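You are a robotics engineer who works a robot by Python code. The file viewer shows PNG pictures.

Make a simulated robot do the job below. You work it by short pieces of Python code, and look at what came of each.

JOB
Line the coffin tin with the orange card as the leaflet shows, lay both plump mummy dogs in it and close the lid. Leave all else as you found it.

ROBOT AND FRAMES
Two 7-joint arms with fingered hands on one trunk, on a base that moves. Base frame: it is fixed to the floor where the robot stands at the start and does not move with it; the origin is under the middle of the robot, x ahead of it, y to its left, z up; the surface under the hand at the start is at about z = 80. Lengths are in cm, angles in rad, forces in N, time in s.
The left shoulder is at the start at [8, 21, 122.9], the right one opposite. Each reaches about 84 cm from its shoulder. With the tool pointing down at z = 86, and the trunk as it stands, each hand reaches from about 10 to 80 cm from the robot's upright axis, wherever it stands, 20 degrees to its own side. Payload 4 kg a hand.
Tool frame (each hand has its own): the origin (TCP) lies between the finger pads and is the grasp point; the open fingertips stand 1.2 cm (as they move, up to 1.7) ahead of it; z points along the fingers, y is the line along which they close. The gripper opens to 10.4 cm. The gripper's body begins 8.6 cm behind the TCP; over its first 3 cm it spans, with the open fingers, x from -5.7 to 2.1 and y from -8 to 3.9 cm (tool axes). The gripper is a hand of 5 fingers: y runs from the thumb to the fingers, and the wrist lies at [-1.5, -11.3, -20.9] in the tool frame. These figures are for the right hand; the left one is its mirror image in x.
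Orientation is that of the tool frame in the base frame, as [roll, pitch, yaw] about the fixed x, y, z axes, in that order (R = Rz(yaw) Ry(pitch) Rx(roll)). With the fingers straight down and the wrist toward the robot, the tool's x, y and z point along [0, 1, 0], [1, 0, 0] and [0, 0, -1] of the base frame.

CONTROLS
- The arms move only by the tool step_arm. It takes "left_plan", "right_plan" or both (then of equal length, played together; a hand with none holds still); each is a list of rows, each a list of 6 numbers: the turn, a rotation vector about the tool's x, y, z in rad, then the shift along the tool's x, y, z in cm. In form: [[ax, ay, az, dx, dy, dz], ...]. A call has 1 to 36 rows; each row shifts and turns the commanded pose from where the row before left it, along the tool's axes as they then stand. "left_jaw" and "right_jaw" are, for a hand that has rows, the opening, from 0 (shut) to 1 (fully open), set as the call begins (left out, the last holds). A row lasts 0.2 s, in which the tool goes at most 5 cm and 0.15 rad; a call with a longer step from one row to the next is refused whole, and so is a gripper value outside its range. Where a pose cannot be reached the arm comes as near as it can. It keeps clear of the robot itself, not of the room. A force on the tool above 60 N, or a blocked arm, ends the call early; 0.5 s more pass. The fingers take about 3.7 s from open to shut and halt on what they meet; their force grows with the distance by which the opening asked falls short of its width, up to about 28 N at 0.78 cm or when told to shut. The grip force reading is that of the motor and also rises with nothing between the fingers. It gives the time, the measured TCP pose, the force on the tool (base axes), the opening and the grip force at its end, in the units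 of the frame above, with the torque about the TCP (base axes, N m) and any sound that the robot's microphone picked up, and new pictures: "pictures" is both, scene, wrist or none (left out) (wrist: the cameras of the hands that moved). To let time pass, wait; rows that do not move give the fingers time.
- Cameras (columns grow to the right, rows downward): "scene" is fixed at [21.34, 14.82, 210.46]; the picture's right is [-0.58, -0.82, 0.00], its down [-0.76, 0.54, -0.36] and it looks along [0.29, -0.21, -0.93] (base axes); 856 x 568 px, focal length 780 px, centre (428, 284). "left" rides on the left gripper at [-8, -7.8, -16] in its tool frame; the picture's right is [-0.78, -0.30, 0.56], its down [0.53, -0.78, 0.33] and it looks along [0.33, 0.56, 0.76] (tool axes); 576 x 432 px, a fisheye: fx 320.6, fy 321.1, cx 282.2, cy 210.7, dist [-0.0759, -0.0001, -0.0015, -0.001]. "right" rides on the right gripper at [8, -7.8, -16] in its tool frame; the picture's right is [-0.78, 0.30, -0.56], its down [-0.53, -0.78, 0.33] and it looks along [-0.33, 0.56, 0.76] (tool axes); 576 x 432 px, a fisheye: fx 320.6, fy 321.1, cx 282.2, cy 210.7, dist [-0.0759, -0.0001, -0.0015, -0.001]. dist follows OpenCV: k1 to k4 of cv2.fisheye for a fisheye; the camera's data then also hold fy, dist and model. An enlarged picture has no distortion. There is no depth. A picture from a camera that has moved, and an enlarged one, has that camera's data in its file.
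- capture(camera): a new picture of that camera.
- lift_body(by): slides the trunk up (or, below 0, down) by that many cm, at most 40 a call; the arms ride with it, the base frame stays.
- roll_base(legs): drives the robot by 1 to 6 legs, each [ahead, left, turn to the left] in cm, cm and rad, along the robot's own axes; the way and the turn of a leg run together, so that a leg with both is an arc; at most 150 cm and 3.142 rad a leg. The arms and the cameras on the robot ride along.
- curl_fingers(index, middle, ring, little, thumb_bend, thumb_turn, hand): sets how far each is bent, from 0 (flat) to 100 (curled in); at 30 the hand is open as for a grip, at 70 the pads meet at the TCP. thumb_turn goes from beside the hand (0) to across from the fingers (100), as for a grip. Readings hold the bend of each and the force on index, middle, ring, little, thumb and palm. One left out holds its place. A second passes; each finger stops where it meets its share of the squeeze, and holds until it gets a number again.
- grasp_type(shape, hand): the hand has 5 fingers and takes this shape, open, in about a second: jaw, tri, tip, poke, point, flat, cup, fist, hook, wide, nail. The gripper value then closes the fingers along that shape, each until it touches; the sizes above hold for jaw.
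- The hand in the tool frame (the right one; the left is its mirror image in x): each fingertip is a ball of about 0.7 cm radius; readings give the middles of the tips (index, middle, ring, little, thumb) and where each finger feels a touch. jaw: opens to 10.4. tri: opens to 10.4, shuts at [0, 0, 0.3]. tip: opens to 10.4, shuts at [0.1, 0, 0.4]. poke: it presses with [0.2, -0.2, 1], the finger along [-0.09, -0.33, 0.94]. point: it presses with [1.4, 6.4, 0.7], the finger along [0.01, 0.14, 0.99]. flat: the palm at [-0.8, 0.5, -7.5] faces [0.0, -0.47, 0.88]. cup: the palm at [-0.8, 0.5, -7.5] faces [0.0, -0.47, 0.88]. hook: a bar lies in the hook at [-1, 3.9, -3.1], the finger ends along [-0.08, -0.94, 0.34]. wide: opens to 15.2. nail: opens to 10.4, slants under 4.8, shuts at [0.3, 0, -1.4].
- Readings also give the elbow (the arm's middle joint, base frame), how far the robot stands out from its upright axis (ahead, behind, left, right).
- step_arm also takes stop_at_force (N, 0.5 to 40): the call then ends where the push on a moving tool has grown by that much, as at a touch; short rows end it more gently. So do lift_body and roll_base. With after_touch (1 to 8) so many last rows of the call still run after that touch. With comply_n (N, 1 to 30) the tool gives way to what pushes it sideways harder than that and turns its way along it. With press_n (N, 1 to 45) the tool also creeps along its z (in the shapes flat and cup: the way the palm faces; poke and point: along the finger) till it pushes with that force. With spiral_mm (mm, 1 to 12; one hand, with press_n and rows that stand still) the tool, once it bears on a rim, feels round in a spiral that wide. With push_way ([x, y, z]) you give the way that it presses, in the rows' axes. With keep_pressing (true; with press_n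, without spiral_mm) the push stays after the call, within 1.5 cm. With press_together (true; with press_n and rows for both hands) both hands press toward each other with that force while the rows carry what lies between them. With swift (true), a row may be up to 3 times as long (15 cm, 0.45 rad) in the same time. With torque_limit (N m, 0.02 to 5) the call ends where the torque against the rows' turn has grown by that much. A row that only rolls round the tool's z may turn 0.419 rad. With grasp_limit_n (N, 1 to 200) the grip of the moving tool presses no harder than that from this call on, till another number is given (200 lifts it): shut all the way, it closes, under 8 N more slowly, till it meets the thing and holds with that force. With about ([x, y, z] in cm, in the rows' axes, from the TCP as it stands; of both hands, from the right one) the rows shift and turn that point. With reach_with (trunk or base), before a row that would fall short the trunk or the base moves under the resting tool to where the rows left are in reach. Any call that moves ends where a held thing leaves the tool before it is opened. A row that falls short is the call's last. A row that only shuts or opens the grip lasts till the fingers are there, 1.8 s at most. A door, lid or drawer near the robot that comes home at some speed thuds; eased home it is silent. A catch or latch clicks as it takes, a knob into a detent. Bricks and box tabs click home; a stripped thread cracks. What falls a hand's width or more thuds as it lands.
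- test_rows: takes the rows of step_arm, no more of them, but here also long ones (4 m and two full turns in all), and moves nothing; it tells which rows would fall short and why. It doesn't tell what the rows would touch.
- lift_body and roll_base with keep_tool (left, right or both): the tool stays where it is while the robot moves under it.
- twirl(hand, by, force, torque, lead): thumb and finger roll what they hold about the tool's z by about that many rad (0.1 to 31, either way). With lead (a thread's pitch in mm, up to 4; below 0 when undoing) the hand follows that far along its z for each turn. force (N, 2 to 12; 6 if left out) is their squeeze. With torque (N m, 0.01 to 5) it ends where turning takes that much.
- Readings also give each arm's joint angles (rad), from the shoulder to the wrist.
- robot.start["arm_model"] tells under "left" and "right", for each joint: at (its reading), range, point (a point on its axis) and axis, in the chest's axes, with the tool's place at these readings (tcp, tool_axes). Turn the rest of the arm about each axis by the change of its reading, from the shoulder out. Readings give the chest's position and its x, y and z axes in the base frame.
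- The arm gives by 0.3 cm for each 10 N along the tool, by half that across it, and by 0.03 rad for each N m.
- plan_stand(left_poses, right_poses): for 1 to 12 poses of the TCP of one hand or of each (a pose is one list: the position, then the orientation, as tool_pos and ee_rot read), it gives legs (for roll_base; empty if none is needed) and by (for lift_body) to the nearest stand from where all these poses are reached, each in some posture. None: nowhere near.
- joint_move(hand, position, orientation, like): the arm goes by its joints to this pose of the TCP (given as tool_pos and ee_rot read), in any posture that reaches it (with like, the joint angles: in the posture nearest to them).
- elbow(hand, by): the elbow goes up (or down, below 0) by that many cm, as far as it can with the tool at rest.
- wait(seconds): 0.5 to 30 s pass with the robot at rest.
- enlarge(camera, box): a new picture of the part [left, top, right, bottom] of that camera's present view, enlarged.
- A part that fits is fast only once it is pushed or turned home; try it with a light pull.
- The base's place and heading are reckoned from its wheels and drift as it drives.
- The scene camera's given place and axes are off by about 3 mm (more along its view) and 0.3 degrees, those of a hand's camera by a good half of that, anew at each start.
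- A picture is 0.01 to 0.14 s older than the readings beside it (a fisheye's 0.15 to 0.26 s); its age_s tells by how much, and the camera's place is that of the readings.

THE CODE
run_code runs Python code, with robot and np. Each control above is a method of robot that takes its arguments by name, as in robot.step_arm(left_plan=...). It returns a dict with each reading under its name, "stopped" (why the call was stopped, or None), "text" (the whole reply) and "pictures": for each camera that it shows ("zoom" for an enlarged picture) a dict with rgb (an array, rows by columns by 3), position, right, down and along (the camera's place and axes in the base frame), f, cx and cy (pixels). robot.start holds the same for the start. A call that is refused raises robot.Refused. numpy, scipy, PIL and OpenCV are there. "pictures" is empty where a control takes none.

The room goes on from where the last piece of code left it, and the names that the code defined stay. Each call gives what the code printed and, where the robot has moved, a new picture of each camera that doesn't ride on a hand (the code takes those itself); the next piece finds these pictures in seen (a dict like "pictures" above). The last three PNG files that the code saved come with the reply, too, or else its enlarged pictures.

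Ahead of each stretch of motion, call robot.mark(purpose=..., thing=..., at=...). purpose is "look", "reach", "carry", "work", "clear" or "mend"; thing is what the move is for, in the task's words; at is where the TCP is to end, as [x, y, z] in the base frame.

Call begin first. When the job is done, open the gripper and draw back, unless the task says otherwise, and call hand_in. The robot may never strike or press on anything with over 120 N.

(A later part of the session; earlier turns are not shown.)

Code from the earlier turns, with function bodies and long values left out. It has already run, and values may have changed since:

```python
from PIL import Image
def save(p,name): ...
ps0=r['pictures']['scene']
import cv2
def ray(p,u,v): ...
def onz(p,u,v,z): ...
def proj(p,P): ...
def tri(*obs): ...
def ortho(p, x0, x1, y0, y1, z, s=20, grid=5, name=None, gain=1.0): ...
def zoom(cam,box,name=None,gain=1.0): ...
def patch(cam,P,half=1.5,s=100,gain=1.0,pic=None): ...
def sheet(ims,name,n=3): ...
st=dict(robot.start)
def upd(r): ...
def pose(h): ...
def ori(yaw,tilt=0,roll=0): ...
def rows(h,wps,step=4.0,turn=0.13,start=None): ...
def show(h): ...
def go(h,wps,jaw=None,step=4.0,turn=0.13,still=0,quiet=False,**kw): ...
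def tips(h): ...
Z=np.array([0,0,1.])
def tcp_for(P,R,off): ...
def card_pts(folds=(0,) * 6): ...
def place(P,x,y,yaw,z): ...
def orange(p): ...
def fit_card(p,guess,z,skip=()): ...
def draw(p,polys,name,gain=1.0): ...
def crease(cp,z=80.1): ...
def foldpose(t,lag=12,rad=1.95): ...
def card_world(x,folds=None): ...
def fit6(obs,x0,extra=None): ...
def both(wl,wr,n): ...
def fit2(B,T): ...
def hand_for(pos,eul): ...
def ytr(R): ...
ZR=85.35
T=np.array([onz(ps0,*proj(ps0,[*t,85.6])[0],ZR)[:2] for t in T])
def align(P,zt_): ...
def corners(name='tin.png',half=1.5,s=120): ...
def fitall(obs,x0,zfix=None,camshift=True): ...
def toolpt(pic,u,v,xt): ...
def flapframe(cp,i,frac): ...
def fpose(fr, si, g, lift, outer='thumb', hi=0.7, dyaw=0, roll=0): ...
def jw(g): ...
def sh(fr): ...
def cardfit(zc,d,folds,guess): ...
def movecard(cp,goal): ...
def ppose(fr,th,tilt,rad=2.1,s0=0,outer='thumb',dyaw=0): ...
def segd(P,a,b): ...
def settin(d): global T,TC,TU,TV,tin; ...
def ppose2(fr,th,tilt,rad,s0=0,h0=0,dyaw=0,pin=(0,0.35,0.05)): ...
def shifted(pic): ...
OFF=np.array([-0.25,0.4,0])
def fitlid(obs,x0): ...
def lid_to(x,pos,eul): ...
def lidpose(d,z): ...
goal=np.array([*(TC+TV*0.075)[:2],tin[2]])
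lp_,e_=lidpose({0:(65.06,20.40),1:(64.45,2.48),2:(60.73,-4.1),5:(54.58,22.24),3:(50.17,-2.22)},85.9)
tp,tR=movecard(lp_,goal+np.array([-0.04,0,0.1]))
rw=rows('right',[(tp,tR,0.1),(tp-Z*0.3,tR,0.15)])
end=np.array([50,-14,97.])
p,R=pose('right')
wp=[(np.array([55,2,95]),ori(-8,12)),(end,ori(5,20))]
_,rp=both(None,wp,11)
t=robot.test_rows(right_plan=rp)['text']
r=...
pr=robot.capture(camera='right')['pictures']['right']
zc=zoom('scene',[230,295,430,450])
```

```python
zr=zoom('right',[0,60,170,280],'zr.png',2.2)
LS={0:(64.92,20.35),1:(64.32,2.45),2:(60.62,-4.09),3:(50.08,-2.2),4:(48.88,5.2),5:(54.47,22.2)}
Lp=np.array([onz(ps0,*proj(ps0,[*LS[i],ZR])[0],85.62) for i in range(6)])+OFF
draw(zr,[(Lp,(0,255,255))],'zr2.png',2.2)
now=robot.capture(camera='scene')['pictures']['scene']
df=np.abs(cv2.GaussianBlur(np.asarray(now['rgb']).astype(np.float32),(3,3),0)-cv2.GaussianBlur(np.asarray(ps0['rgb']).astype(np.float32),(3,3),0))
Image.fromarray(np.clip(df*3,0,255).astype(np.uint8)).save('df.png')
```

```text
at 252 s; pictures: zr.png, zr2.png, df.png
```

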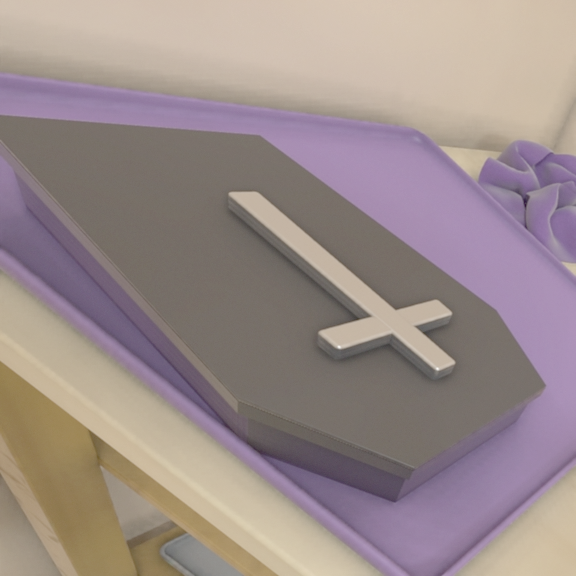

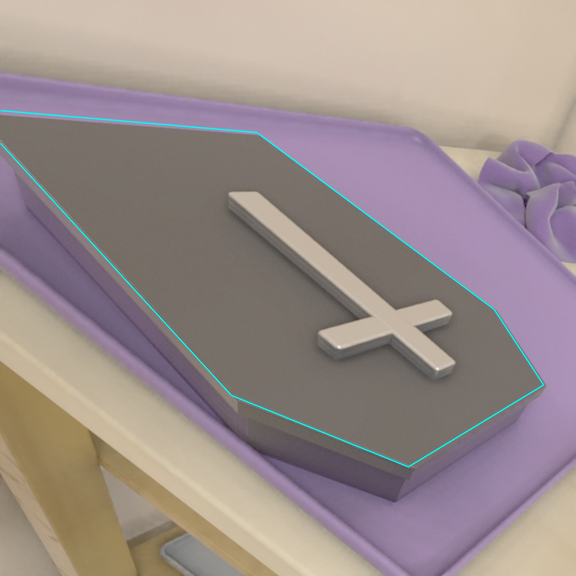

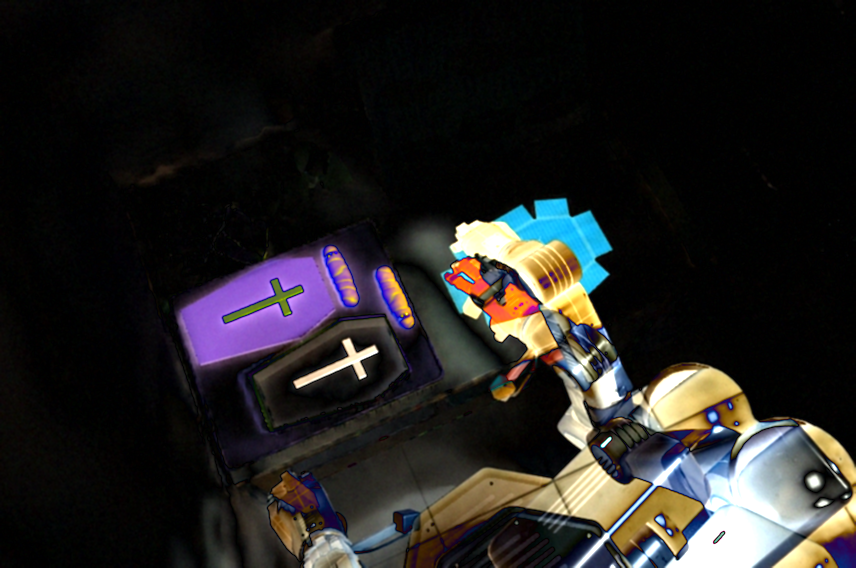

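Request:
hand_in()

```text
Handed in.
```

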